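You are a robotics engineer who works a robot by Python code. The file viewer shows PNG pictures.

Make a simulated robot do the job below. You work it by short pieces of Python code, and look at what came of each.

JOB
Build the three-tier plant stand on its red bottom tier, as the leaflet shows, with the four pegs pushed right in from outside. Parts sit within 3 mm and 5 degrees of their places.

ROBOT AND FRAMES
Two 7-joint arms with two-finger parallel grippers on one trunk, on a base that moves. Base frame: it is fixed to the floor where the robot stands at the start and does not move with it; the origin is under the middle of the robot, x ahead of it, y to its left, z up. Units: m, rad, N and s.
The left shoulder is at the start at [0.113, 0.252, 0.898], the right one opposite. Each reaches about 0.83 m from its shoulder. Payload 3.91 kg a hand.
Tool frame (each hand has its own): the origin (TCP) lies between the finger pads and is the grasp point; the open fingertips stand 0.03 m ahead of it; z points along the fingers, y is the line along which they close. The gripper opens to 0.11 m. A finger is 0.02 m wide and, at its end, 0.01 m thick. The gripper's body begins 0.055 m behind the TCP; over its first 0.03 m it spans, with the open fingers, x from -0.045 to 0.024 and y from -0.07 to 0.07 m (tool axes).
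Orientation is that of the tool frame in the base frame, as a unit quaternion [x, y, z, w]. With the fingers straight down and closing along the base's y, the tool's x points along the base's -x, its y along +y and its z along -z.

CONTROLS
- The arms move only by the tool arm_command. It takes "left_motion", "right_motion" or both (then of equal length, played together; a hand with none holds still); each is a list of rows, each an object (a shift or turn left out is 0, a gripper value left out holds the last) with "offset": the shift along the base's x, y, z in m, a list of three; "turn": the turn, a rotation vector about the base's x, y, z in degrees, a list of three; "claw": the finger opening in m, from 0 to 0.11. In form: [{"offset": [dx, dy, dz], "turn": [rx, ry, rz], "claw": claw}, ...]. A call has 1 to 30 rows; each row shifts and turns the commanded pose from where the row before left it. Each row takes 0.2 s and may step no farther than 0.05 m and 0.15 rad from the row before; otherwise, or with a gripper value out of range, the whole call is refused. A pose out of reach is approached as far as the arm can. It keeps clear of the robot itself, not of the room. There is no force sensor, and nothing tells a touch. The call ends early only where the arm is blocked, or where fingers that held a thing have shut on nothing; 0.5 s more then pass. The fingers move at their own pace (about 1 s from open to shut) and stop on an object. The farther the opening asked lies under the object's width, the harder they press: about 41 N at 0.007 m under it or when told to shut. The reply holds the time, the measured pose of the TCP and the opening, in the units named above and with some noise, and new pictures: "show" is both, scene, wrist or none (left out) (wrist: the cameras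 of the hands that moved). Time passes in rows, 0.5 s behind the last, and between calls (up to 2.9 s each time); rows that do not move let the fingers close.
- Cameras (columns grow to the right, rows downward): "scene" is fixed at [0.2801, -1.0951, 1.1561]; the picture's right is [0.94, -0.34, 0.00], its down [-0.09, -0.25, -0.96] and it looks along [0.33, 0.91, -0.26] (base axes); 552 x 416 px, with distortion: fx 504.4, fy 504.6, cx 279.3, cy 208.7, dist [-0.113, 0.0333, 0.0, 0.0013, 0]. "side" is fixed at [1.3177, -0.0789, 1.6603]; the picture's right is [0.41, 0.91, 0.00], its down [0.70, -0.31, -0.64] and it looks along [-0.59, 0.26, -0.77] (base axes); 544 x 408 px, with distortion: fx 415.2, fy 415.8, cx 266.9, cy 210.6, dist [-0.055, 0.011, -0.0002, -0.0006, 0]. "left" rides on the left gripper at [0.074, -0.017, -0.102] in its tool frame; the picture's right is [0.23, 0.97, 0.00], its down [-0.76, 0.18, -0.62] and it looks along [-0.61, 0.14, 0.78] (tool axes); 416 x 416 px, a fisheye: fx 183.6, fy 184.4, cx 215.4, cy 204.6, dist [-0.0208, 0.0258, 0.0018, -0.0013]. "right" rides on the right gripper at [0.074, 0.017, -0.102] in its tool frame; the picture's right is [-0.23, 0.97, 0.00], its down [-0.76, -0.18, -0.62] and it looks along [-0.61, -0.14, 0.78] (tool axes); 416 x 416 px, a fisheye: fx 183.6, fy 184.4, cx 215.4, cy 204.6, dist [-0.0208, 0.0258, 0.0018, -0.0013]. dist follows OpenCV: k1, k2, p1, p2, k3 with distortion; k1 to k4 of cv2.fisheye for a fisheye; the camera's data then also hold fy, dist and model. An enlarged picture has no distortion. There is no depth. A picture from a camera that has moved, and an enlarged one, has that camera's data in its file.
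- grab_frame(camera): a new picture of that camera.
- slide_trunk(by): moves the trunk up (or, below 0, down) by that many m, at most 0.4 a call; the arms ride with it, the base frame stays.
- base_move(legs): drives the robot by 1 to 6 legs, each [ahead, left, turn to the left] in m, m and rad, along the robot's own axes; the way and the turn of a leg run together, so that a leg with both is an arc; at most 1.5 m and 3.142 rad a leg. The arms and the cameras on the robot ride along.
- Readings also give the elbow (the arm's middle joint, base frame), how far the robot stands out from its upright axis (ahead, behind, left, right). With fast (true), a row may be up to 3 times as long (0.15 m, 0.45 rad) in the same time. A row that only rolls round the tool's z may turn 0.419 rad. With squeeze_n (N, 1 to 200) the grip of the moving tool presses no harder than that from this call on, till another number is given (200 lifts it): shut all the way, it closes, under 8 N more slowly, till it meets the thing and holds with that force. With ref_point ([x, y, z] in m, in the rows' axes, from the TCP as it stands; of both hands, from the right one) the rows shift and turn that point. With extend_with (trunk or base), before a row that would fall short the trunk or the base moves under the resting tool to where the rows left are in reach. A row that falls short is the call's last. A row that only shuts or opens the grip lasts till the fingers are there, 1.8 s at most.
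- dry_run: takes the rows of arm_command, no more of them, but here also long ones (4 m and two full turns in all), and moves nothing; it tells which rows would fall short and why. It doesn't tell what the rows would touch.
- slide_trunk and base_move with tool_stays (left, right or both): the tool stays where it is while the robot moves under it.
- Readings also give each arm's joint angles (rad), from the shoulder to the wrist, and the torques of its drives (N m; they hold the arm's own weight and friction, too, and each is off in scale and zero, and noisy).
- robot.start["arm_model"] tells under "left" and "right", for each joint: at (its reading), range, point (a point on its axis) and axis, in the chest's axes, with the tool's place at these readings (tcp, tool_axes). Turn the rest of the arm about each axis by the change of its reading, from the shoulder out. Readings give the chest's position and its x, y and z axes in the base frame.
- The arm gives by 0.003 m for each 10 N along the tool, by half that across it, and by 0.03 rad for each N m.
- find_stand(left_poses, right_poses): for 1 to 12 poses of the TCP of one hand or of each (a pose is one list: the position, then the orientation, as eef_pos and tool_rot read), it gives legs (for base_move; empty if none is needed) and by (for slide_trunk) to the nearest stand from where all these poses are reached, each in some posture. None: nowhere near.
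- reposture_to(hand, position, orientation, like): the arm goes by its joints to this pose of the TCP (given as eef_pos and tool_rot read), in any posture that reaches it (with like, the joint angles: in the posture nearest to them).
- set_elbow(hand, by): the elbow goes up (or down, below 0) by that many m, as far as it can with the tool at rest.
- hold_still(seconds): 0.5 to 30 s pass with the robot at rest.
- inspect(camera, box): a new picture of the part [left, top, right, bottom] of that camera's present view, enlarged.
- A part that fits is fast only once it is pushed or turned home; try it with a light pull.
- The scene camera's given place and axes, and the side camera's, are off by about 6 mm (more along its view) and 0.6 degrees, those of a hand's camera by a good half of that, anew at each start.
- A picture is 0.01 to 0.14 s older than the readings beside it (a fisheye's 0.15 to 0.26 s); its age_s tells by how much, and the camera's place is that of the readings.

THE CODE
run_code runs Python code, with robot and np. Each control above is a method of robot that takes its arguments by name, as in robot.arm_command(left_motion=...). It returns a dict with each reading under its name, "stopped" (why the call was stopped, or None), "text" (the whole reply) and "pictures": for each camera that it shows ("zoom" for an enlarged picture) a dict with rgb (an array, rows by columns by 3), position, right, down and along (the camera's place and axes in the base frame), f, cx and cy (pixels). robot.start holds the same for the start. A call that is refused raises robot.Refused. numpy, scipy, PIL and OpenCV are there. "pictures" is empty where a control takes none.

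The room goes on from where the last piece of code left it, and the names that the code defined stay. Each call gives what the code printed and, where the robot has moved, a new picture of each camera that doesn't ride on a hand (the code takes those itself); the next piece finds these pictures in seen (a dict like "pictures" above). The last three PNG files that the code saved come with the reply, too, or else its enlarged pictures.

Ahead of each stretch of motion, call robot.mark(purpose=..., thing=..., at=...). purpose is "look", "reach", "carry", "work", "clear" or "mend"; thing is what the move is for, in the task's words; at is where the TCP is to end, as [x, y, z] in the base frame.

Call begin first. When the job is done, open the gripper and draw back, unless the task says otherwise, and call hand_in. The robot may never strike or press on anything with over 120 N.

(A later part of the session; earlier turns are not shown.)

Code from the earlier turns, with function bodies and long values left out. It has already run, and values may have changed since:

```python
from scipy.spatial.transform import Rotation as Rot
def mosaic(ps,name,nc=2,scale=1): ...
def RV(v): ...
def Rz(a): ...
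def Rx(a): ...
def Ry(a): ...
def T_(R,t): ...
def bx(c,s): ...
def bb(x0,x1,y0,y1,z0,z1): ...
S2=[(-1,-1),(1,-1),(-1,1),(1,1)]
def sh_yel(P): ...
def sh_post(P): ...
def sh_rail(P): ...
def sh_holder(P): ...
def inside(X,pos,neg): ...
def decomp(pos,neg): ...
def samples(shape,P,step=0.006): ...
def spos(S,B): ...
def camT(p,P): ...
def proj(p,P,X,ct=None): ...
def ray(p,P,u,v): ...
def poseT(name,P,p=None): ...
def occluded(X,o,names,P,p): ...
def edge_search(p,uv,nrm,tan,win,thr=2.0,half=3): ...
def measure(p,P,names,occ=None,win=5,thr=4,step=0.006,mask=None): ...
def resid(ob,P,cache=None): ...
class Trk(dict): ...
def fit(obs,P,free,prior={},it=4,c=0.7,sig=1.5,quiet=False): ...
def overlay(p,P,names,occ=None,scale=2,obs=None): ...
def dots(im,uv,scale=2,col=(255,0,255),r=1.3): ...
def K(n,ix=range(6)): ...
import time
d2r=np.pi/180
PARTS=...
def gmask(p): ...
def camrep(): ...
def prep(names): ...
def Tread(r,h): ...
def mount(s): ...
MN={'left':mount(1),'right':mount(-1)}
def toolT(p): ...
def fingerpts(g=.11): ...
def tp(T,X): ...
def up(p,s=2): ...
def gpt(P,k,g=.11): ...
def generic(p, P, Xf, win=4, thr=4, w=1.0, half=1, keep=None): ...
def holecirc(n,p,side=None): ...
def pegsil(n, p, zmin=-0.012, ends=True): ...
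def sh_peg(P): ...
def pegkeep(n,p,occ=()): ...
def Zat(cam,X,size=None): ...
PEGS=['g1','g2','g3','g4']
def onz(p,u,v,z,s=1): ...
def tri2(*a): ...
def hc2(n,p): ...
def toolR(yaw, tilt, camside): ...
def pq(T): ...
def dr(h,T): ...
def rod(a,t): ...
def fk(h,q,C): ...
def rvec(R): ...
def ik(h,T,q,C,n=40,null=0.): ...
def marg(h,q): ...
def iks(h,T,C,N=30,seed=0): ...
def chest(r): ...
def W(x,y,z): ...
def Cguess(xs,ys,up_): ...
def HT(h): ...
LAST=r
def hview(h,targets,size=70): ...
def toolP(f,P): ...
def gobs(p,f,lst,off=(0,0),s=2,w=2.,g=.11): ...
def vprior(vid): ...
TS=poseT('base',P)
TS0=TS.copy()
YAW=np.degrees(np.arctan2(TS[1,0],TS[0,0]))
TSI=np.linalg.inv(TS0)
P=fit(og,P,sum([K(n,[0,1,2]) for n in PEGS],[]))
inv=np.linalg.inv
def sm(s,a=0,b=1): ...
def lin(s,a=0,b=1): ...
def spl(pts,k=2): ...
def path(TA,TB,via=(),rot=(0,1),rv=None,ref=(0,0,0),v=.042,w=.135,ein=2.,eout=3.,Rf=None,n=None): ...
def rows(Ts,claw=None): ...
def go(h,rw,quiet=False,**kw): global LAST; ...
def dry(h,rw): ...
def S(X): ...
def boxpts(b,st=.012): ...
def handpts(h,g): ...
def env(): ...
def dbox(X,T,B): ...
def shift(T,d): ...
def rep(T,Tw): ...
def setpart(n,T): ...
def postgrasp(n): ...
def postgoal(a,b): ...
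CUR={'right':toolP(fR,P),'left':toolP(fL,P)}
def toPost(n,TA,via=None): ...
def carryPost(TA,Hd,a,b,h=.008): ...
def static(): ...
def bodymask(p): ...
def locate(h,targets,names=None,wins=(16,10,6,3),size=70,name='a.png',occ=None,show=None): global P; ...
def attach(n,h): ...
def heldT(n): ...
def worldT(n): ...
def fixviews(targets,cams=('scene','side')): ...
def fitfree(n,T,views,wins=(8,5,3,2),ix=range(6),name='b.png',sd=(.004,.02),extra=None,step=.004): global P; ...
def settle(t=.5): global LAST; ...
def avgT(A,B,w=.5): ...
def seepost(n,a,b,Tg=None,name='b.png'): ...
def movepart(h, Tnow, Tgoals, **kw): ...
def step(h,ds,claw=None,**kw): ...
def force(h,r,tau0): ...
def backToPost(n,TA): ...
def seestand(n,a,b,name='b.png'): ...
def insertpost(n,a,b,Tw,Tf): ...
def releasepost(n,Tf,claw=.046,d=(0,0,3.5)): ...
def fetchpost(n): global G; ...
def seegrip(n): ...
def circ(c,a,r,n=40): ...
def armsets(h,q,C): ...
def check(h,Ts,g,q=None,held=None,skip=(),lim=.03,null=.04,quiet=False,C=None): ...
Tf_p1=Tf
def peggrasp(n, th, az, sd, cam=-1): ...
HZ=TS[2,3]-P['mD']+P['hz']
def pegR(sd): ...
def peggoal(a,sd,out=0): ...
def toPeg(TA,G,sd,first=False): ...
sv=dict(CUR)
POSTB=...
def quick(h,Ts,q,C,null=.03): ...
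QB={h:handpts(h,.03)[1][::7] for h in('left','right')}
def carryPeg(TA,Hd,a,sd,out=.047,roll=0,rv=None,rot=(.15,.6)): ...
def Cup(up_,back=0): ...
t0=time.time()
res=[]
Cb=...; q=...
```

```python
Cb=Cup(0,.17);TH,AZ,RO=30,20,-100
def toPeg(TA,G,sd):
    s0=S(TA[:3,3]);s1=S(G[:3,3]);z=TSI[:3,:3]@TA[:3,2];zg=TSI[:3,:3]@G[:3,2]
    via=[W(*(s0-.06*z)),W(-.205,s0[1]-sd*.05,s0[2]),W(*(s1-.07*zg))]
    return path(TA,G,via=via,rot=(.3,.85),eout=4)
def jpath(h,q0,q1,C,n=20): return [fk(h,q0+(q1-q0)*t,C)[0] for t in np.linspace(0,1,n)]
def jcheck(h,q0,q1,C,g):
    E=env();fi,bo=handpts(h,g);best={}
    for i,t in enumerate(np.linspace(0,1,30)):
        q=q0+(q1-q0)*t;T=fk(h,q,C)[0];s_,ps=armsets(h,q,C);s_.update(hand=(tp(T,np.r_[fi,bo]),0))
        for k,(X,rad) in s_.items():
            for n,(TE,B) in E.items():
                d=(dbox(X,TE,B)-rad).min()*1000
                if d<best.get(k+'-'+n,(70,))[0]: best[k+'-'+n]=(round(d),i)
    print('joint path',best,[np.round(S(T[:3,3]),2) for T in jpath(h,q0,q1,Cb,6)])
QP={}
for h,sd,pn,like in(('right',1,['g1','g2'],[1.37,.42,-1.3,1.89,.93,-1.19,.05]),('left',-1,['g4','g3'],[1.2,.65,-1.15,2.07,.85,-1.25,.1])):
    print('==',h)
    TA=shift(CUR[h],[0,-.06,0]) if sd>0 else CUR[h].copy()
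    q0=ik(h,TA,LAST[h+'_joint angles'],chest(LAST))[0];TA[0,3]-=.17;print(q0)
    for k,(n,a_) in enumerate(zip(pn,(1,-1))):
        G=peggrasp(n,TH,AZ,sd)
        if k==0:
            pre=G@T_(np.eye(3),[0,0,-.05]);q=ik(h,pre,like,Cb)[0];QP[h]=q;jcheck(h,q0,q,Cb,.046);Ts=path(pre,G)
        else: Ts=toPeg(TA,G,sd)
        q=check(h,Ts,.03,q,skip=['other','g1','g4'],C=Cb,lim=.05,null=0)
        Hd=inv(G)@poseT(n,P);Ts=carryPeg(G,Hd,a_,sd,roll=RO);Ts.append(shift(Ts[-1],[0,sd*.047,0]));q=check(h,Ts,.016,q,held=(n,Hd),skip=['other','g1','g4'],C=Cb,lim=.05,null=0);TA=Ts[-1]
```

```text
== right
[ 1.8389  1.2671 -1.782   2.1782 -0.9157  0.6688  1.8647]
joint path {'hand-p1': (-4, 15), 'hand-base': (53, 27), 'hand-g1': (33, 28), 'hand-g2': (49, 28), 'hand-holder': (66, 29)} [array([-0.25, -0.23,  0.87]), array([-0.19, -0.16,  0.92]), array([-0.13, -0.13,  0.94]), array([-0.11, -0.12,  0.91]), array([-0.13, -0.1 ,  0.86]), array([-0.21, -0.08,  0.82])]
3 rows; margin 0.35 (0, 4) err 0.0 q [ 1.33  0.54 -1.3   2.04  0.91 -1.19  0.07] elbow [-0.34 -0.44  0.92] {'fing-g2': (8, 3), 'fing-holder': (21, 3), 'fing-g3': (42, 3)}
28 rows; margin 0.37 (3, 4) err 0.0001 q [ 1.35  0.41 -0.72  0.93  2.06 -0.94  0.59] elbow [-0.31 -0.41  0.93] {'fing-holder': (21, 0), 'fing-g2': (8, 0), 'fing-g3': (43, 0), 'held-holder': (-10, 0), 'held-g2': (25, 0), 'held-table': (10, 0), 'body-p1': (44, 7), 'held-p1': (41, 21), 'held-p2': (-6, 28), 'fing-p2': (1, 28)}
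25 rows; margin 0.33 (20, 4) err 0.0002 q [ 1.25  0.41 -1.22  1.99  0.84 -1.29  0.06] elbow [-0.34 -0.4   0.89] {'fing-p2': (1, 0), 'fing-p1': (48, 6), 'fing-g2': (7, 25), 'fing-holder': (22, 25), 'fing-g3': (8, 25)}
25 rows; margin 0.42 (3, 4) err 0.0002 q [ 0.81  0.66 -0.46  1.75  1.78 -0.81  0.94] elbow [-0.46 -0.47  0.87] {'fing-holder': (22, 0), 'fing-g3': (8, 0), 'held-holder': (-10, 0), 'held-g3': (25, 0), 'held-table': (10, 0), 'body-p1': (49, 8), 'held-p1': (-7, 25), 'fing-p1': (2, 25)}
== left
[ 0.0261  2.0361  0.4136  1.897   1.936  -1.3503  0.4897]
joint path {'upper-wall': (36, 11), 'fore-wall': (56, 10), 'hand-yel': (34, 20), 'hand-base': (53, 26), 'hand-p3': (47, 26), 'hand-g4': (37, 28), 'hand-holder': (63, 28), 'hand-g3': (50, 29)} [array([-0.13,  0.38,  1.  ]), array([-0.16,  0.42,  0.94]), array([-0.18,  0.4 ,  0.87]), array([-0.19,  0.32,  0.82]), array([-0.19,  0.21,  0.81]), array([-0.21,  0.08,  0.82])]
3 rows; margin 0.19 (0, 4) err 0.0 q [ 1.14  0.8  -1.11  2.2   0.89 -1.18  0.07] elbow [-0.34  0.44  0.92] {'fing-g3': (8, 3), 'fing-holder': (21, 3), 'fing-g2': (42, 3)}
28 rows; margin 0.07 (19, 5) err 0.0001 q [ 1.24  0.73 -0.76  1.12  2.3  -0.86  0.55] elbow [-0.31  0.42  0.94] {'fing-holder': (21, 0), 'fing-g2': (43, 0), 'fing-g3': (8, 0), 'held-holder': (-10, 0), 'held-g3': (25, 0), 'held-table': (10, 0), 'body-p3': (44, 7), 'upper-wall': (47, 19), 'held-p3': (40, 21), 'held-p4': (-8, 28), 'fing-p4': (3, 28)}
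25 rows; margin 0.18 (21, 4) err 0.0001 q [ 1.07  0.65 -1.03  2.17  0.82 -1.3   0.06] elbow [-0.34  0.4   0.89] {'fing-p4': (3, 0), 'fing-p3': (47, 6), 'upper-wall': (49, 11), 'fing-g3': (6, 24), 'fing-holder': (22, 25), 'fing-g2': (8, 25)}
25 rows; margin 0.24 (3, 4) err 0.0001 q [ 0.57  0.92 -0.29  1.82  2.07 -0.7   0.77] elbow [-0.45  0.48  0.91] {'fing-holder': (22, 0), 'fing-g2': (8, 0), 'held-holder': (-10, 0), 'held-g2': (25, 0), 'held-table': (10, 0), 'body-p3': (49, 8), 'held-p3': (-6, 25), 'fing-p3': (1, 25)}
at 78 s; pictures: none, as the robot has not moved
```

```python
releasepost('p1',Tf_p1,d=(0,0,3.5))
Ts=path(CUR['right'],shift(CUR['right'],[0,-.075,.005]),v=.035,eout=2)
robot.mark(purpose='clear',thing='post',at=Ts[-1][:3,3].tolist())
go('right',rows(Ts));CUR['right']=Ts[-1]
robot.mark(purpose='reach',thing='pegs',at=(CUR['right'][:3,3]+[-.17,0,0]).tolist())
LAST=robot.base_move(legs=[[-.18,-.015,.05]]);print(LAST['text'])
for h in CUR: CUR[h]=avgT(Tread(LAST,h),HT(h)[0]);print(S(CUR[h][:3,3]))
print(TSI@chest(LAST))
```

```text
t 79.1 None ["right joints allow a turn about the tool's z of: [1.745, -5.236]"] q [1.892, 1.114, -1.854, 2.231, -1.089, 0.518, 2.112] gap 0.0462 pos [-0.08   -0.1793  0.8704] elb [-0.2346 -0.582   1.0754] chest z 1.1268 tau [9.25, 2.59, 6.1, 4.01, 0.34, -0.33, 0.07]
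t 80.3 None ["right joints allow a turn about the tool's z of: [1.222, -4.887]"] q [1.834, 1.318, -1.754, 2.171, -0.878, 0.723, 1.819] gap 0.0462 pos [-0.079  -0.2556  0.8766] elb [-0.2987 -0.6055  1.0851] chest z 1.1269 tau [7.7, 2.51, 6.38, 2.44, 0.78, -0.18, 0.04]
time_s: 82.1
left_eef_pos: [0.5203, 0.6348, 1.0003]
left_tool_rot: [-0.022, 1.0, 0.0, -0.001]
left_finger_gap: 0.1101
left_joint angles: [0.03, 2.037, 0.415, 1.899, 1.937, -1.354, 0.49]
left_joint torques: [10.36, 10.74, 7.54, -1.66, -0.04, -0.02, 0.11]
left_elbow: [0.2338, 0.7411, 1.2495]
right_eef_pos: [0.4692, 0.0047, 0.8775]
right_tool_rot: [0.661, -0.592, -0.344, -0.308]
right_finger_gap: 0.0462
right_joint angles: [1.834, 1.318, -1.754, 2.169, -0.878, 0.724, 1.819]
right_joint torques: [7.64, 2.9, 6.14, 2.72, 0.64, -0.25, 0.07]
right_elbow: [0.2926, -0.3688, 1.0843]
trunk travel left (down, up): [-0.381, 0.134]
robot x, y, heading: [0.0959, 0.1894, 0.041]
stands out: [0.494, 0.298, 0.622, 0.636]
chest position: [0.1435, 0.1917, 1.1259]
chest axes: [[0.8781, 0.0366, -0.477], [-0.0417, 0.9991, 0.0], [0.4766, 0.0199, 0.8789]]
[-0.2527 -0.2446  0.8771]
[-0.1599  0.381   1.0003]
[[ 0.8786  0.0243  0.4769 -0.565 ]
 [-0.0214  0.9997 -0.0116 -0.0362]
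 [-0.477   0.      0.8789  1.1259]
 [ 0.      0.      0.      1.    ]]
at 82 s; pictures: scene, side
```

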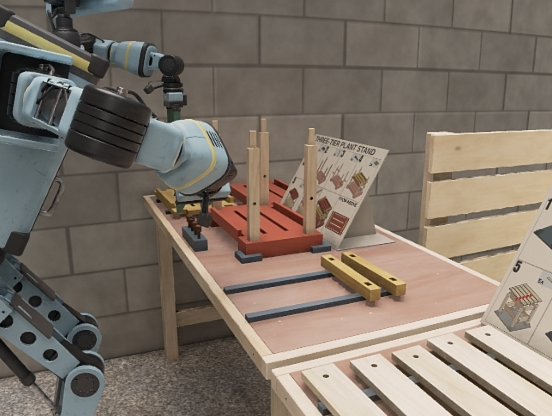

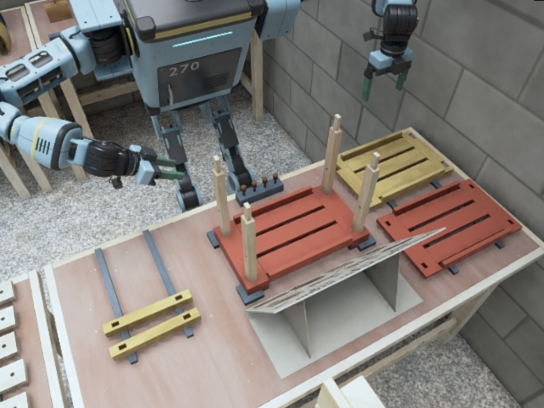

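```python
POSTS={'p1':(-1,-1),'p2':(1,-1),'p3':(-1,1),'p4':(1,1)}
def seeposts(upright=True,names=POSTS,zs=(.08,.18,.27)):
    ims=[]
    for n in names:
        a,b=POSTS[n];g=postgoal(a,b);fv=fixviews([tp(g,[0,0,z]) for z in zs])
        T=fitfree(n,g,fv,wins=(6,4,2),name=None);print(n,rep(T,g),'tip',np.round((S(tp(T,[0,0,.311]))-S(tp(g,[0,0,.311])))*1000,2))
        if upright: T=fitfree(n,g,fv,wins=(4,2),ix=[0,1,2,5],name=None);print('  upright',rep(T,g))
        setpart(n,T);ims+=fv
    return ims
fv=seeposts()
oh=sum([generic(p,P,holecirc(n,p),2,keep=lambda X,uv:~occluded(X+(camT(p,P)[1]-X)*.003,camT(p,P)[1],list(POSTS),P,p)) for p in fv for n in POSTS],[]);Q=fit(oh,P,['hz','hr']);print(Q['hz'],Q['hr'])
mosaic([overlay(fv[i],P,static(),scale=1.2) for i in(0,1,4,16)],'a.png')
def blendpath(h,TA,TB,qB,via,**kw):
    C=chest(LAST);qA=np.array(LAST[h+'_joint angles']);RA=fk(h,qA,C)[0][:3,:3];RB=fk(h,qB,C)[0][:3,:3]
    eA=rvec(TA[:3,:3]@RA.T);eB=rvec(TB[:3,:3]@RB.T)
    return path(TA,TB,via=via,Rf=lambda s:Rot.from_matrix(RV(eA*(1-s)+eB*s)@fk(h,qA+(qB-qA)*s,C)[0][:3,:3]).as_matrix(),**kw)
G=peggrasp('g1',TH,AZ,1);pre=G@T_(np.eye(3),[0,0,-.03]);qB=ik('right',pre,QP['right'],chest(LAST))[0]
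Ts=blendpath('right',CUR['right'],pre,qB,[W(-.21,-.12,.88)]);q=check('right',Ts,.046,null=0,lim=.06);print(np.round(check.qs,2))
Hd=inv(G)@poseT('g1',P);T2=carryPeg(G,Hd,1,1,roll=RO);print(dry('right',rows(Ts+[G])));print(dry('right',rows(Ts+T2[::2])))
```

```text
n 553 med 0.182 inl 0.92
[('sc', 61, 0.1), ('sc', 75, 0.17), ('sc', 100, 0.21), ('si', 73, 0.12), ('si', 130, 0.22), ('si', 114, 0.35)] sd [0.12 0.11 0.1  0.54 0.6  3.34]
p1 ('dp mm', array([0.45, 0.16, 0.17]), 'dr deg', array([ 0.01,  0.01, -0.17])) tip [0.53 0.11 0.17]
n 552 med 0.184 inl 0.92
[('sc', 61, 0.1), ('sc', 75, 0.15), ('sc', 100, 0.24), ('si', 73, 0.13), ('si', 129, 0.2), ('si', 114, 0.39)] sd [0.05 0.04 0.1  3.34]
  upright ('dp mm', array([0.5 , 0.14, 0.16]), 'dr deg', array([ 0.  ,  0.  , -0.17]))
n 568 med 0.182 inl 0.94
[('sc', 62, 0.08), ('sc', 98, 0.13), ('sc', 103, 0.21), ('si', 81, 0.11), ('si', 119, 0.23), ('si', 105, 0.38)] sd [0.12 0.1  0.09 0.51 0.59 3.34]
p2 ('dp mm', array([ 0.18, -0.36,  0.18]), 'dr deg', array([ 0.03, -0.01, -0.12])) tip [ 0.15 -0.5   0.18]
n 568 med 0.186 inl 0.94
[('sc', 62, 0.09), ('sc', 98, 0.12), ('sc', 103, 0.2), ('si', 80, 0.09), ('si', 119, 0.26), ('si', 106, 0.33)] sd [0.05 0.04 0.09 3.35]
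  upright ('dp mm', array([ 0.17, -0.44,  0.18]), 'dr deg', array([ 0.  ,  0.  , -0.13]))
n 437 med 0.143 inl 0.9
[('sc', 14, 0.36), ('sc', 37, 1.14), ('sc', 63, 0.43), ('si', 76, 0.08), ('si', 133, 0.13), ('si', 114, 0.12)] sd [0.29 0.24 0.12 0.99 1.13 4.73]
p3 ('dp mm', array([ 0.56,  0.77, -0.05]), 'dr deg', array([ 0.01, -0.02,  0.02])) tip [ 0.44  0.7  -0.05]
n 437 med 0.148 inl 0.9
[('sc', 13, 0.33), ('sc', 39, 1.13), ('sc', 62, 0.43), ('si', 76, 0.09), ('si', 133, 0.14), ('si', 114, 0.09)] sd [0.1  0.08 0.12 4.71]
  upright ('dp mm', array([ 0.46,  0.74, -0.05]), 'dr deg', array([0.  , 0.  , 0.03]))
n 576 med 0.142 inl 0.97
[('sc', 48, 0.2), ('sc', 99, 0.15), ('sc', 104, 0.29), ('si', 79, 0.1), ('si', 132, 0.11), ('si', 114, 0.13)] sd [0.15 0.17 0.1  0.79 0.65 4.35]
p4 ('dp mm', array([-0.47, -0.06, -0.02]), 'dr deg', array([0.03, 0.  , 0.02])) tip [-0.45 -0.24 -0.02]
n 576 med 0.156 inl 0.97
[('sc', 48, 0.21), ('sc', 99, 0.15), ('sc', 104, 0.32), ('si', 79, 0.12), ('si', 132, 0.11), ('si', 114, 0.12)] sd [0.06 0.06 0.1  4.26]
  upright ('dp mm', array([-0.46, -0.17, -0.03]), 'dr deg', array([0.  , 0.  , 0.01]))
n 550 med 0.346 inl 0.86
0.13011781812115783 0.004622725390791152
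16 rows; margin 0.14 (9, 4) err 0.0002 q [ 1.62  0.62 -1.56  2.1   1.   -1.03  0.27] elbow [-0.3  -0.46  0.99] {'fing-g1': (20, 16), 'fing-g2': (31, 16), 'fing-holder': (47, 16), 'fing-base': (59, 16)}
[[ 1.83  1.32 -1.76  2.17 -0.88  0.72  1.82]
 [ 1.8   1.31 -1.74  2.17 -0.83  0.67  1.74]
 [ 1.71  1.3  -1.71  2.18 -0.7   0.55  1.57]
 [ 1.59  1.29 -1.65  2.19 -0.55  0.43  1.37]
 [ 1.43  1.26 -1.53  2.21 -0.39  0.31  1.16]
 [ 1.21  1.21 -1.35  2.23 -0.25  0.17  0.96]
 [ 1.01  1.14 -1.19  2.27 -0.2   0.    0.86]
 [ 0.95  1.06 -1.15  2.31 -0.21 -0.21  0.84]
 [ 1.02  0.99 -1.24  2.35 -0.17 -0.44  0.82]
 [ 1.12  0.92 -1.32  2.37 -0.05 -0.65  0.77]
 [ 1.23  0.86 -1.38  2.37  0.1  -0.81  0.72]
 [ 1.33  0.8  -1.43  2.34  0.28 -0.92  0.66]
 [ 1.42  0.75 -1.47  2.3   0.46 -0.99  0.59]
 [ 1.5   0.71 -1.5   2.24  0.64 -1.02  0.51]
 [ 1.57  0.66 -1.53  2.17  0.82 -1.03  0.4 ]
 [ 1.61  0.64 -1.55  2.12  0.94 -1.03  0.32]
 [ 1.62  0.62 -1.56  2.1   1.   -1.03  0.27]]
every row is in reach
every row is in reach
at 82 s; pictures: scene, side, a.png
```

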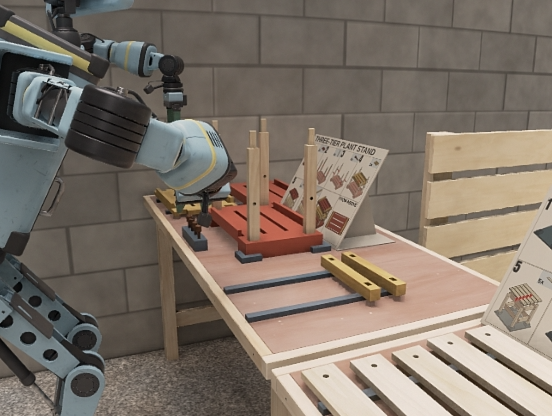

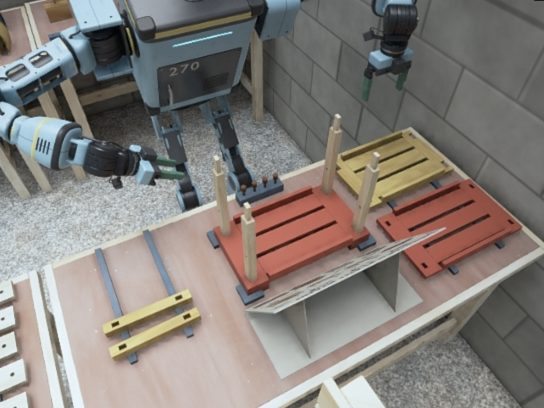

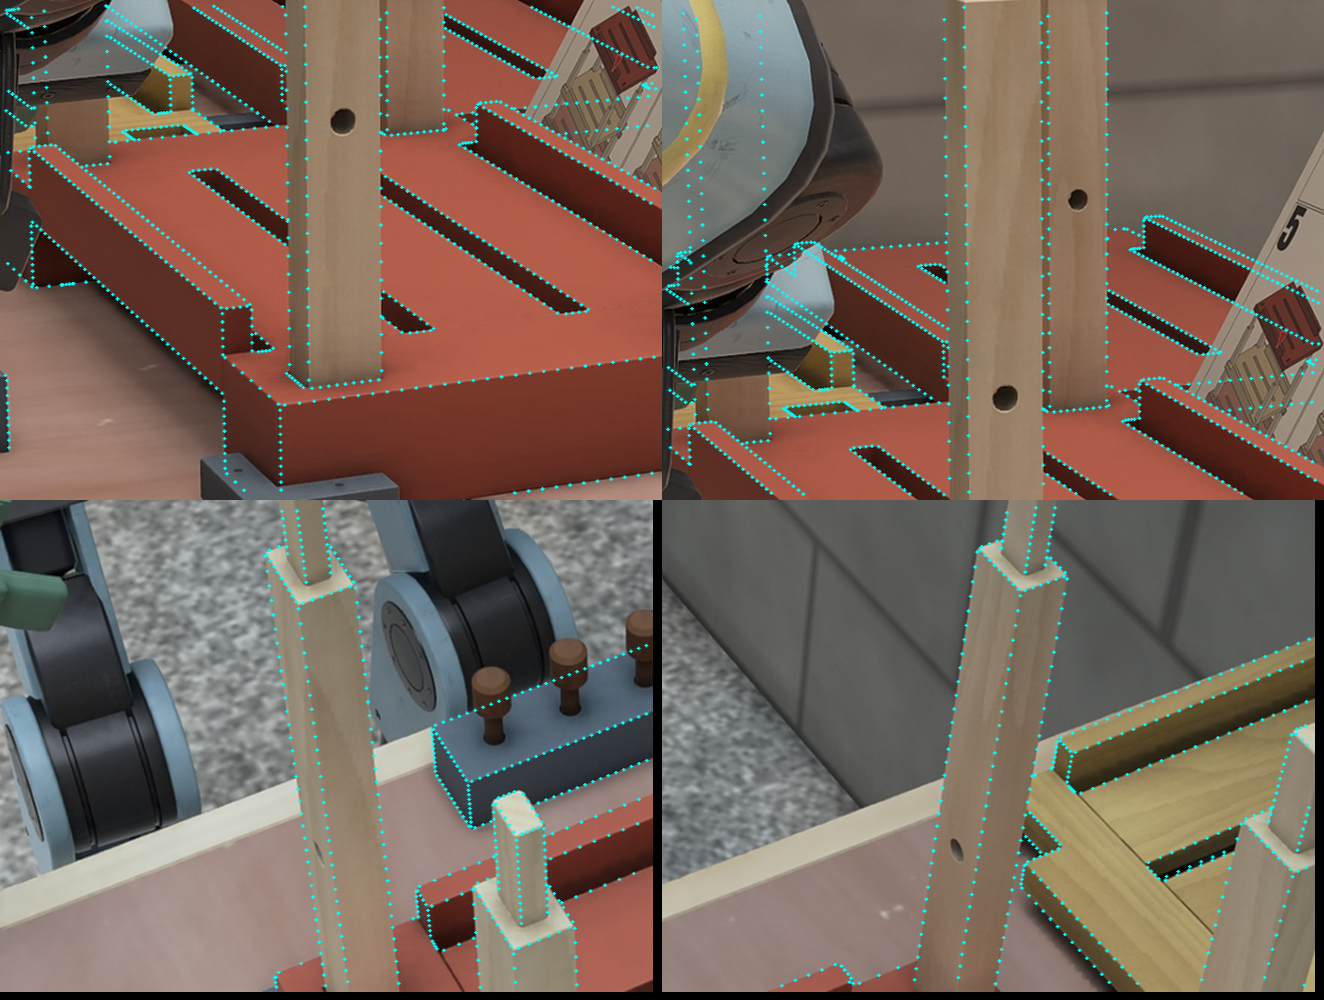

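```python
P['hz']=.1298;P['hr']=.0046
def peggrasp(n,th,az,sd,cam=-1):
    R=toolR(YAW-sd*az,sd*th,sd*cam);u=R[:,2]*[1,1,0];u/=np.linalg.norm(u)
    X=poseT(n,P)[:3,3]+[0,0,.002]-.0025*u
    return T_(R,X-R@np.array([-cam*.01,0,.03]))
G=peggrasp('g1',TH,AZ,1);pre=G@T_(np.eye(3),[0,0,-.025])
Ts=blendpath('right',CUR['right'],pre,qB,[W(-.21,-.12,.87)])
robot.mark(purpose='reach',thing='peg',at=G[:3,3].tolist())
go('right',rows(Ts,{1:.030}));settle()
def seepick(h,sd,name='a.png'):
    return locate(h,[W(-.195,-sd*.06,.73),W(-.195,sd*.03,.73),W(-.11,0,.75),W(-.11,sd*.14,.75),W(-.05,-sd*.03,.75),W(.05,sd*.1,.75)],name=name)
vs,f=seepick('right',1);print(rep(CUR['right'],pre))
```

```text
t 85.8 None ["right joints allow a turn about the tool's z of: [3.665, -4.538]"] q [1.599, 0.623, -1.539, 2.091, 0.993, -1.04, 0.262] gap 0.0302 pos [-0.202  -0.0746  0.8023] elb [-0.3016 -0.4636  0.9895] chest z 1.1258 tau [11.21, 1.61, 6.84, 4.95, -0.18, 0.35, 0.09]
n 434 med 0.322 inl 0.97
v24 [ 0.19 -0.1   2.29 -1.07 -0.26  1.18] sd [0.14 0.14 0.13 0.46 0.57 0.49]
('dp mm', array([ 0.01,  0.41, -0.61]), 'dr deg', array([ 0.16,  0.16, -0.21]))
at 86 s; pictures: scene, side, a.png
```

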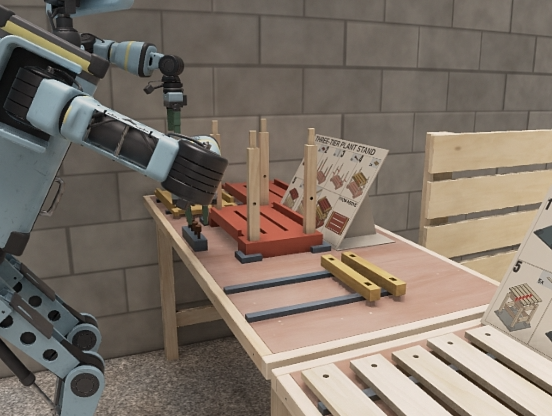

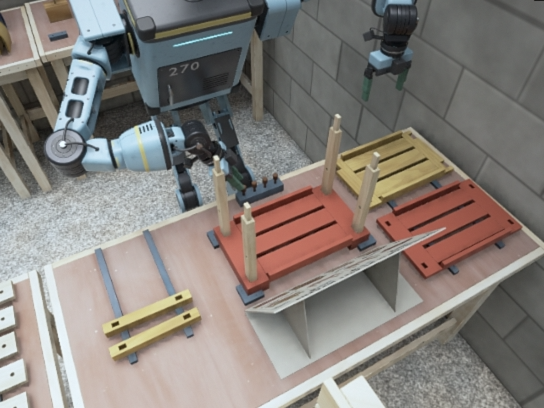

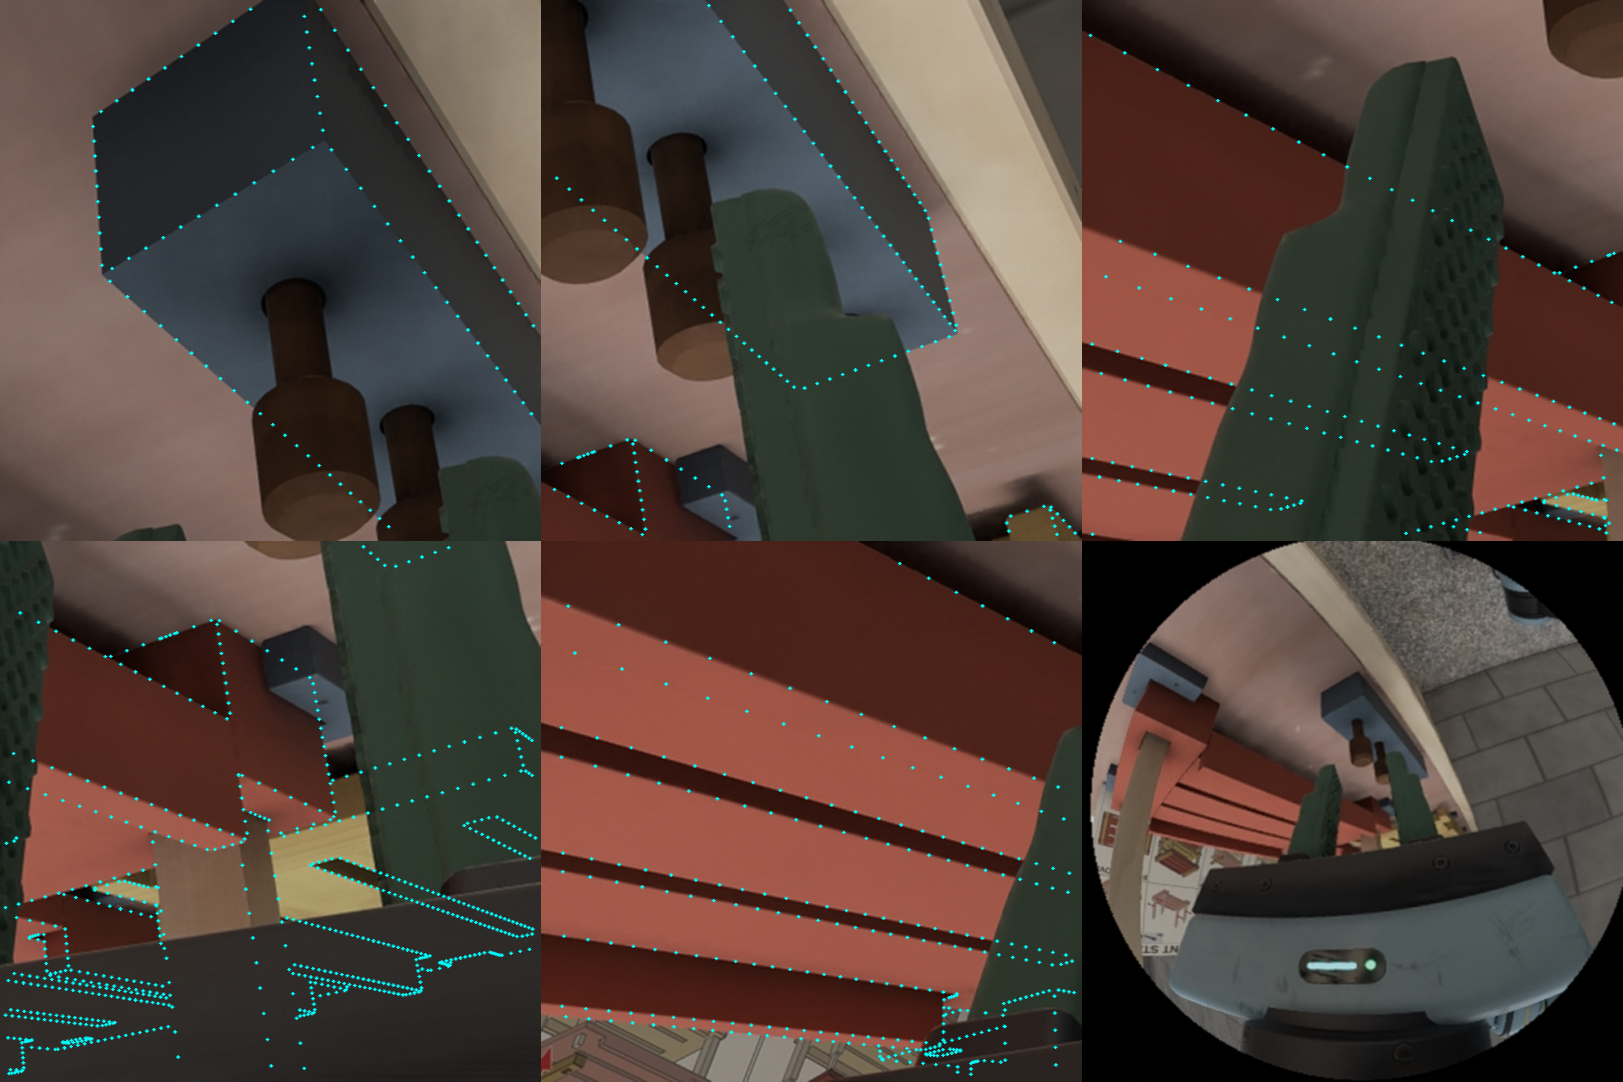

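```python
def slideto(h,G,ref=(0,0,.025),fr=(.55,.33,.12),**kw):
    d=TSI[:3,:3]@(tp(G,ref)-tp(CUR[h],ref))*1000;return step(h,[d*f_ for f_ in fr],**kw)
def fitpeg(T,views,wins=(10,6,3,2),ix=(0,1,2,3,4,5),zmin=-.015,tip=False,name='b.png',sd=(.002,.02),free=()):
    global P
    PARTS['_']=(sh_peg,T.copy())
    for k in K('_'): P[k]=0.
    pr={k:(0,sd[0] if i<3 else sd[1]) for i,k in enumerate(K('_'))}
    try:
        for win in wins:
            ob=sum([generic(p,P,pegsil('_',p,zmin),win if p['cam'] in MN else min(win,5),thr=2.5,keep=pegkeep('_',p,[n for n in static() if n!='_'])) for p in views],[])
            P=fit(ob,P,K('_',ix)+list(free),pr,it=2,quiet=win!=wins[-1])
        print([(o['p']['cam'][:2],len(resid(o,P)),round(float(np.median(abs(resid(o,P)))),2)) for o in ob],'sd',np.round([fit.sd[k]*1000 for k in K('_',ix)],2))
        if name: mosaic([dots(up(p,1.5),proj(p,P,pegsil('_',p,zmin)(P)[0]),1.5,(0,255,255),1) for p in views],name,nc=2)
        return poseT('_',P)
    finally: del PARTS['_']
def grippeg(h,sd,n):
    slideto(h,G);go(h,[dict(claw=0)])
    Tp=poseT(n,P)
    vs,f=locate(h,[Tp[:3,3],W(-.195,-sd*.06,.72),W(-.11,0,.75),W(-.11,sd*.14,.75),W(-.05,-sd*.03,.75),W(-.1,-sd*.12,.75)],name='a.png');print('hand',rep(CUR[h],G))
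    T=fitpeg(Tp,vs[:1]+fixviews([Tp[:3,3]]));print('peg',rep(T,Tp));setpart(n,T);Hd=attach(n,h);print(Hd);return Hd
Hd=grippeg('right',1,'g1')
P['gL']=.044
Ts=carryPeg(CUR['right'],Hd,1,1,roll=RO,out=.055);check('right',Ts,.016,held=('g1',Hd),null=0,lim=.05)
print([np.round(S(tp(T,Hd[:3,3]))-S(tp(Ts[0],Hd[:3,3])),4) for T in Ts[:7]],[round(np.degrees(np.linalg.norm(rvec(T[:3,:3]@Ts[0][:3,:3].T))),1) for T in Ts[:7]])
```

```text
t 87.1 None ["right joints allow a turn about the tool's z of: [3.665, -4.538]"] q [1.562, 0.581, -1.555, 2.032, 0.951, -1.012, 0.253] gap 0.0302 pos [-0.199  -0.0629  0.7799] elb [-0.2997 -0.4547  0.9741] chest z 1.1258 tau [11.36, 0.63, 6.41, 4.84, -0.24, 0.44, 0.03]
t 87.7 None ["right joints allow a turn about the tool's z of: [3.665, -4.538]"] q [1.562, 0.581, -1.555, 2.032, 0.951, -1.012, 0.253] gap 0.0142 pos [-0.1989 -0.063   0.7799] elb [-0.2997 -0.4547  0.9741] chest z 1.1258 tau [11.69, 0.13, 6.38, 4.85, -0.1, 0.36, 0.03]
n 354 med 0.444 inl 0.97
v25 [-0.63 -1.5   0.01  0.17  1.83  0.76] sd [0.15 0.11 0.1  0.5  0.8  0.45]
hand ('dp mm', array([-0.64, -0.2 , -1.37]), 'dr deg', array([ 0.16,  0.15, -0.18]))
n 56 med 0.187 inl 0.95
[('ri', 29, 0.18), ('sc', 27, 0.23)] sd [ 0.2   0.41  0.26 16.21  9.95 20.  ]
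peg ('dp mm', array([-0.5 , -0.1 ,  0.22]), 'dr deg', array([-0.24, -0.27,  0.  ]))
[[-0.2483 -0.8275 -0.5036  0.008 ]
 [-0.9593  0.2822  0.0092 -0.0002]
 [ 0.1345  0.4854 -0.8639  0.0317]
 [ 0.      0.      0.      1.    ]]
28 rows; margin 0.3 (20, 5) err 0.0001 q [ 1.42  0.57 -0.93  0.9   2.37 -0.91  0.47] elbow [-0.31 -0.45  0.95] {'fing-holder': (20, 0), 'fing-g2': (11, 0), 'fing-g3': (46, 0), 'held-holder': (-11, 1), 'held-g2': (25, 0), 'held-table': (6, 0), 'body-p1': (47, 7), 'held-p1': (45, 22), 'held-p2': (10, 28)}
[array([0., 0., 0.]), array([ 0.    , -0.0002,  0.0135]), array([ 0.    , -0.0017,  0.0404]), array([ 0.    , -0.0088,  0.0707]), array([ 0.    , -0.0127,  0.0759]), array([ 0.    , -0.0159,  0.0779]), array([ 0.    , -0.0197,  0.0792])] [np.float64(0.0), np.float64(0.0), np.float64(0.0), np.float64(3.1), np.float64(10.5), np.float64(18.0), np.float64(25.4)]
at 88 s; pictures: scene, side, a.png, b.png
```

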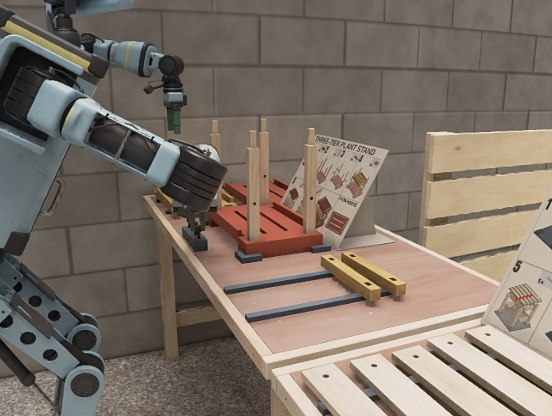

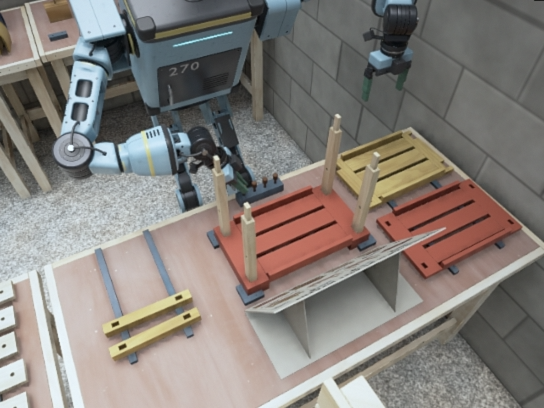

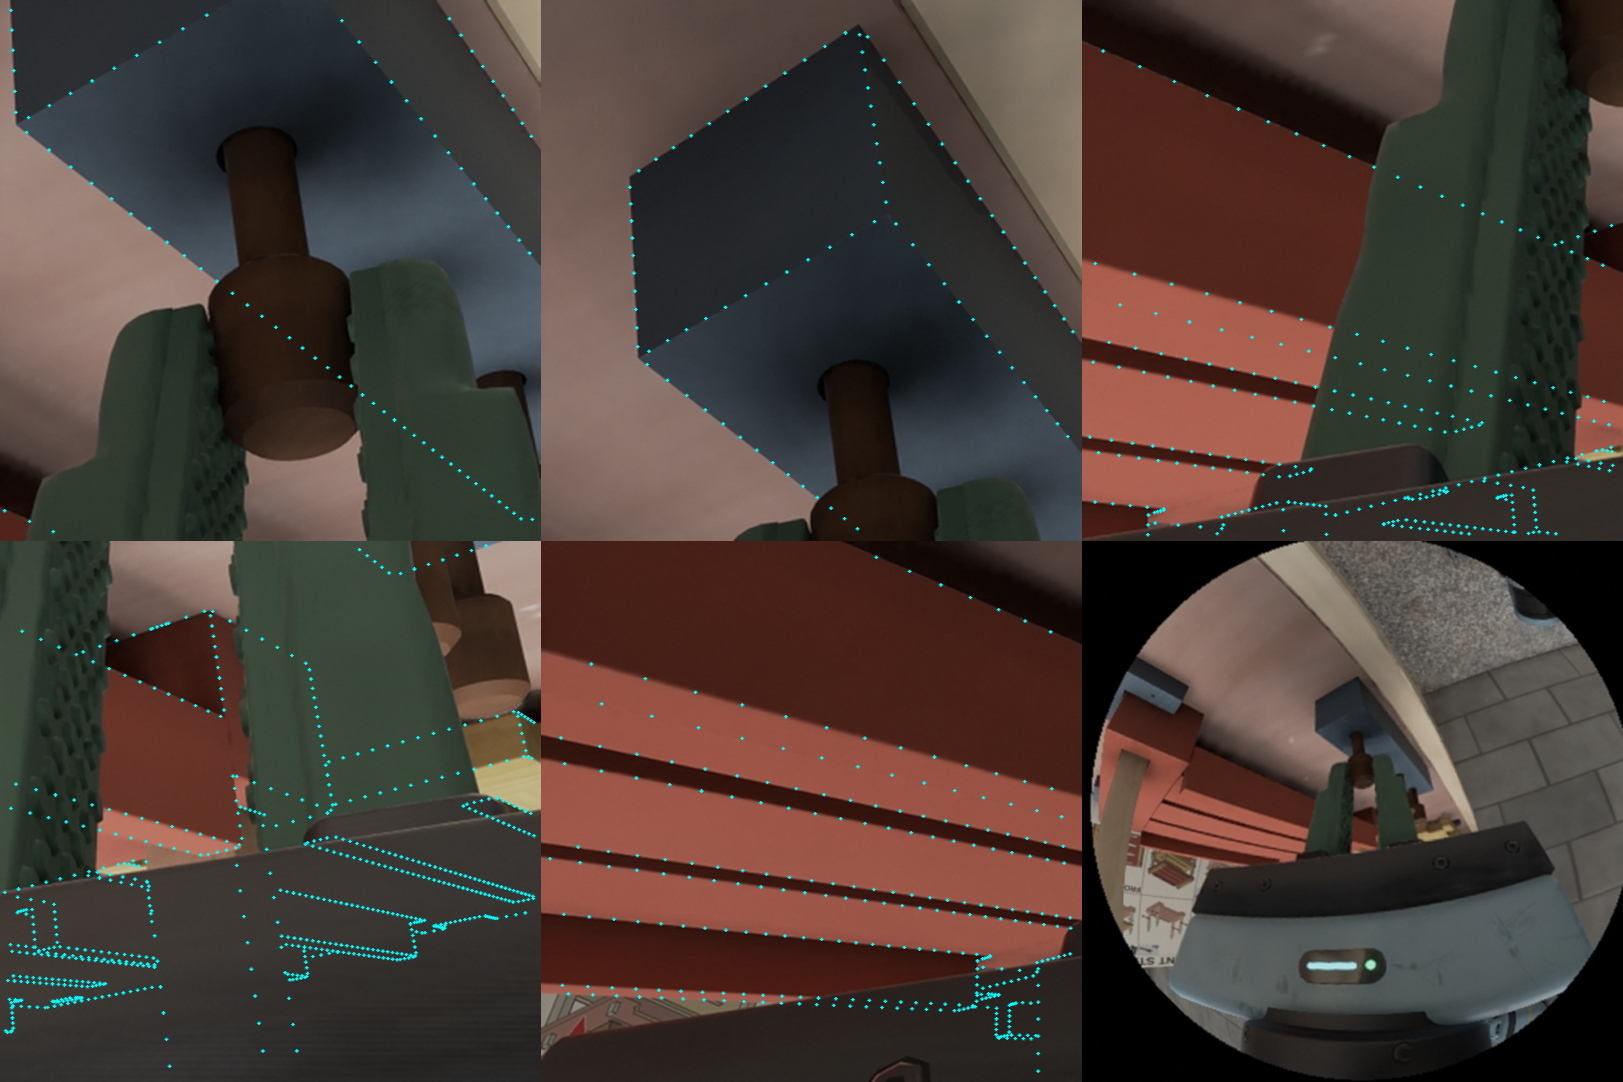

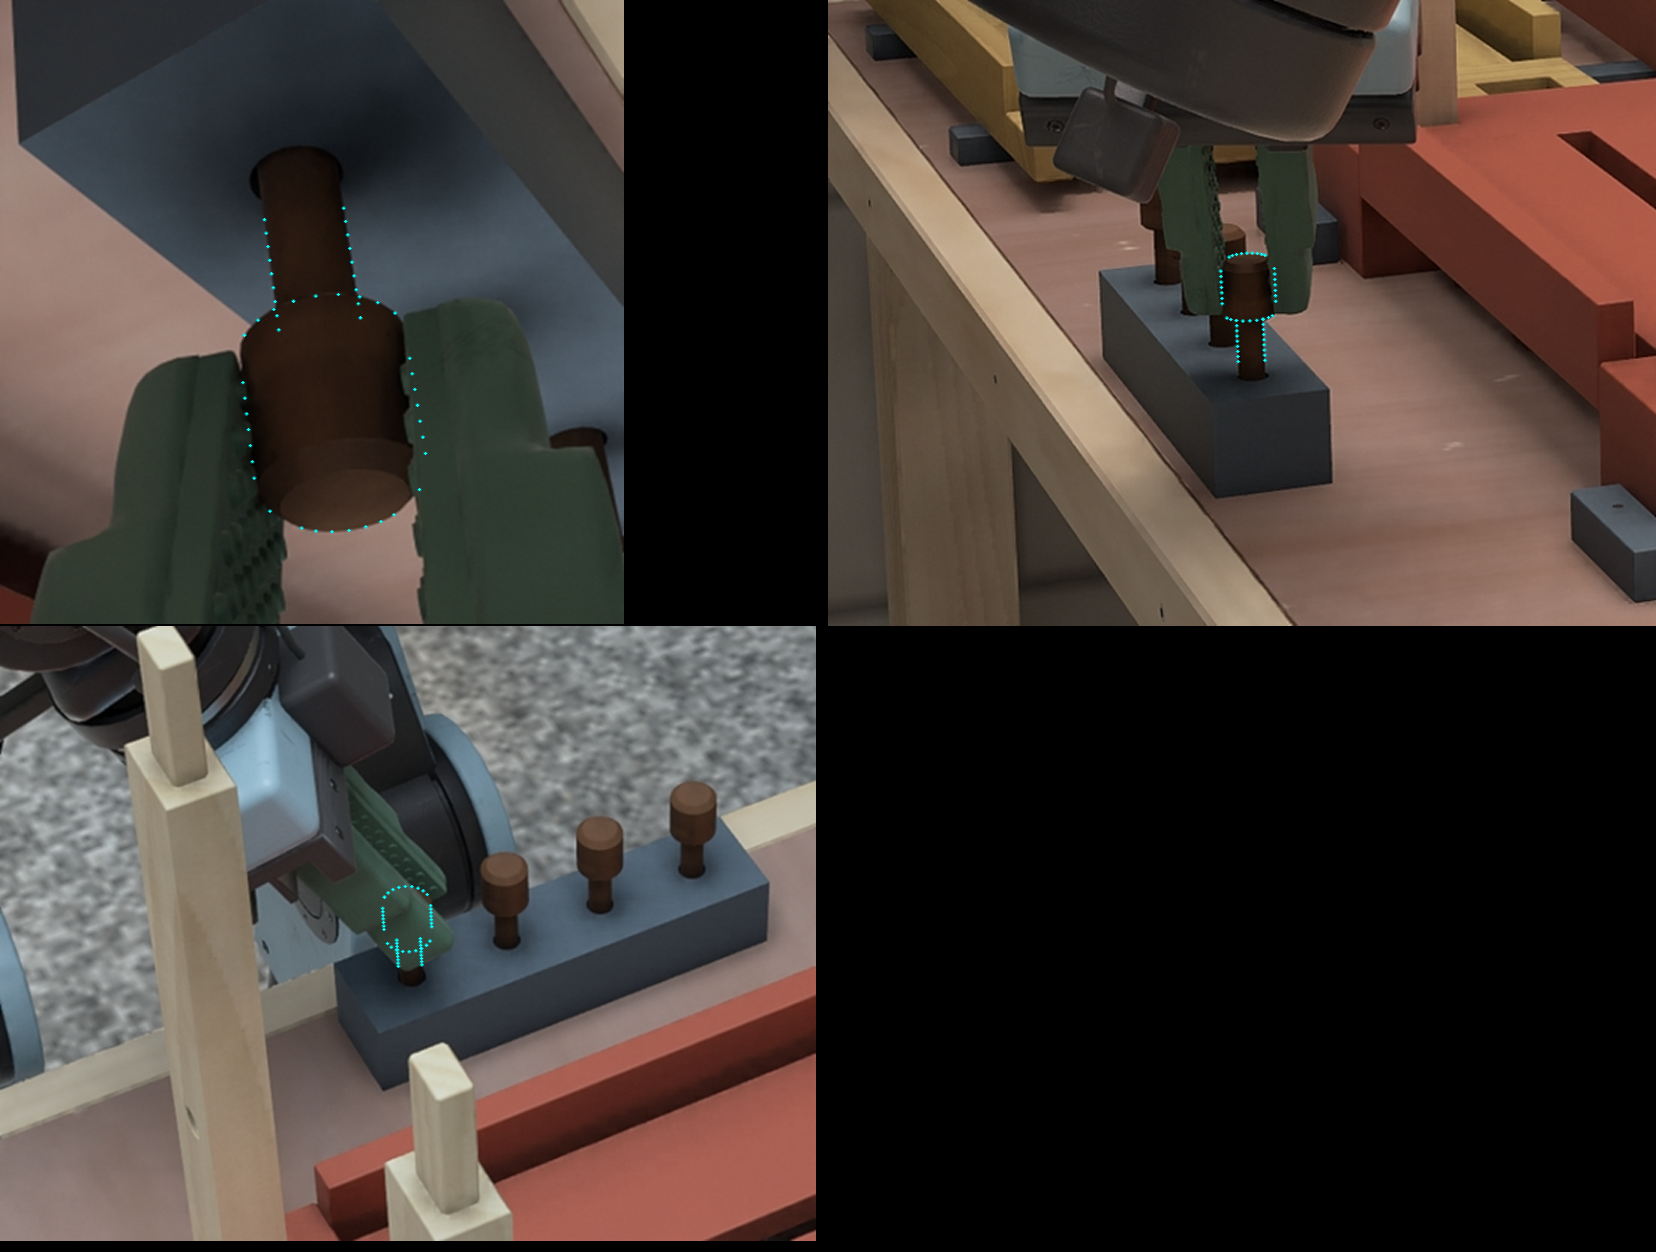

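```python
def holeT(pn,sd,out=0):
    T=poseT(pn,P);return T_(pegR(sd),tp(T,[0,sd*(.010+out),P['hz']]))
def carryPeg(TA,Hd,pn,sd,out,roll=RO):
    g=holeT(pn,sd,out);g[:3,:3]=g[:3,:3]@Rz(sd*roll*d2r);goal=g@inv(Hd)
    pre=[shift(TA,[0,0,z]) for z in(0,.005,.014,.027)];s0=S(tp(pre[-1],Hd[:3,3]));s1=S(g[:3,3])
    via=[W(s0[0],s0[1],s0[2]+.05),W(-.19,s1[1]-sd*.04,s1[2]),W(s1[0],s1[1]-sd*.03,s1[2])]
    return pre[:-1]+path(pre[-1],goal,via=via,rot=(.03,.7),ref=Hd[:3,3],ein=2,eout=4,w=.145)
Ts=carryPeg(CUR['right'],Hd,'p2',1,.055);check('right',Ts,.016,held=('g1',Hd),null=0,lim=.05);print(S(tp(Ts[-1],Hd[:3,3])))
d=dry('right',rows(Ts+[shift(Ts[-1],[0,.055,0])]));print(d);assert d.startswith('every') and len(Ts)<=31
robot.mark(purpose='carry',thing='peg',at=Ts[-1][:3,3].tolist())
go('right',rows(Ts));AIM=Ts[-1];settle()
def seehole(h,sd,n,pn,name='a.png'):
    a,b=POSTS[pn];Tp=poseT(pn,P);Tw=avgT(Tread(LAST,h),HT(h)[0])@heldT(n)
    return locate(h,[tp(Tw,[0,0,-.018]),tp(Tp,[0,0,.13]),tp(Tp,[0,0,.05]),tp(Tp,[0,0,.25]),W(-a*.08,b*.165,.85),W(.08,-b*.165,.8),W(.08,-b*.165,.97),W(0,0,.75),W(0,b*.17,.74)],name=name)
vs,f=seehole('right',1,'g1','p2');print(rep(CUR['right'],AIM));Tw=worldT('g1');print('by grip',rep(Tw,holeT('p2',1)))
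fv=fixviews([tp(Tw,[0,0,-.03])])
Tf=fitpeg(Tw,vs[:1]+fv,zmin=-.03);print('seen',rep(Tf,holeT('p2',1)))
```

```text
25 rows; margin 0.21 (19, 5) err 0.0002 q [ 1.49  0.6  -1.13  0.9   2.57 -0.86  0.39] elbow [-0.31 -0.46  0.97] {'fing-holder': (20, 0), 'fing-g2': (11, 0), 'fing-g3': (46, 0), 'held-holder': (-11, 1), 'held-g2': (25, 0), 'held-table': (6, 0), 'body-p1': (45, 7), 'held-p1': (45, 19), 'held-p2': (11, 25)}
[ 0.08   -0.2304  0.8404]
every row is in reach
t 93.1 None ["right joints allow a turn about the tool's z of: [2.618, -3.491]"] q [1.431, 0.578, -0.956, 0.906, 2.396, -0.901, 0.466] gap 0.0142 pos [ 0.0731 -0.2614  0.8467] elb [-0.3125 -0.4559  0.9518] chest z 1.126 tau [14.77, 3.93, 5.44, 5.53, 0.94, -0.03, 0.04]
n 2218 med 0.168 inl 0.95
v26 [-1.61  0.39 -0.12 -2.53  3.27 -1.51] sd [0.08 0.06 0.07 0.19 0.27 0.18]
('dp mm', array([1.11, 0.46, 0.85]), 'dr deg', array([-0.17, -0.24, -0.12]))
by grip ('dp mm', array([  1.07, -54.57,   0.8 ]), 'dr deg', array([-0.02, 99.76, -0.23]))
n 57 med 0.272 inl 0.82
[('ri', 22, 0.27), ('sc', 15, 1.37), ('si', 20, 0.12)] sd [ 0.15  0.21  0.15  7.52 19.96  8.18]
seen ('dp mm', array([  1.37, -54.3 ,   0.8 ]), 'dr deg', array([-0.03, 99.76, -0.15]))
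at 94 s; pictures: scene, side, a.png, b.png
```

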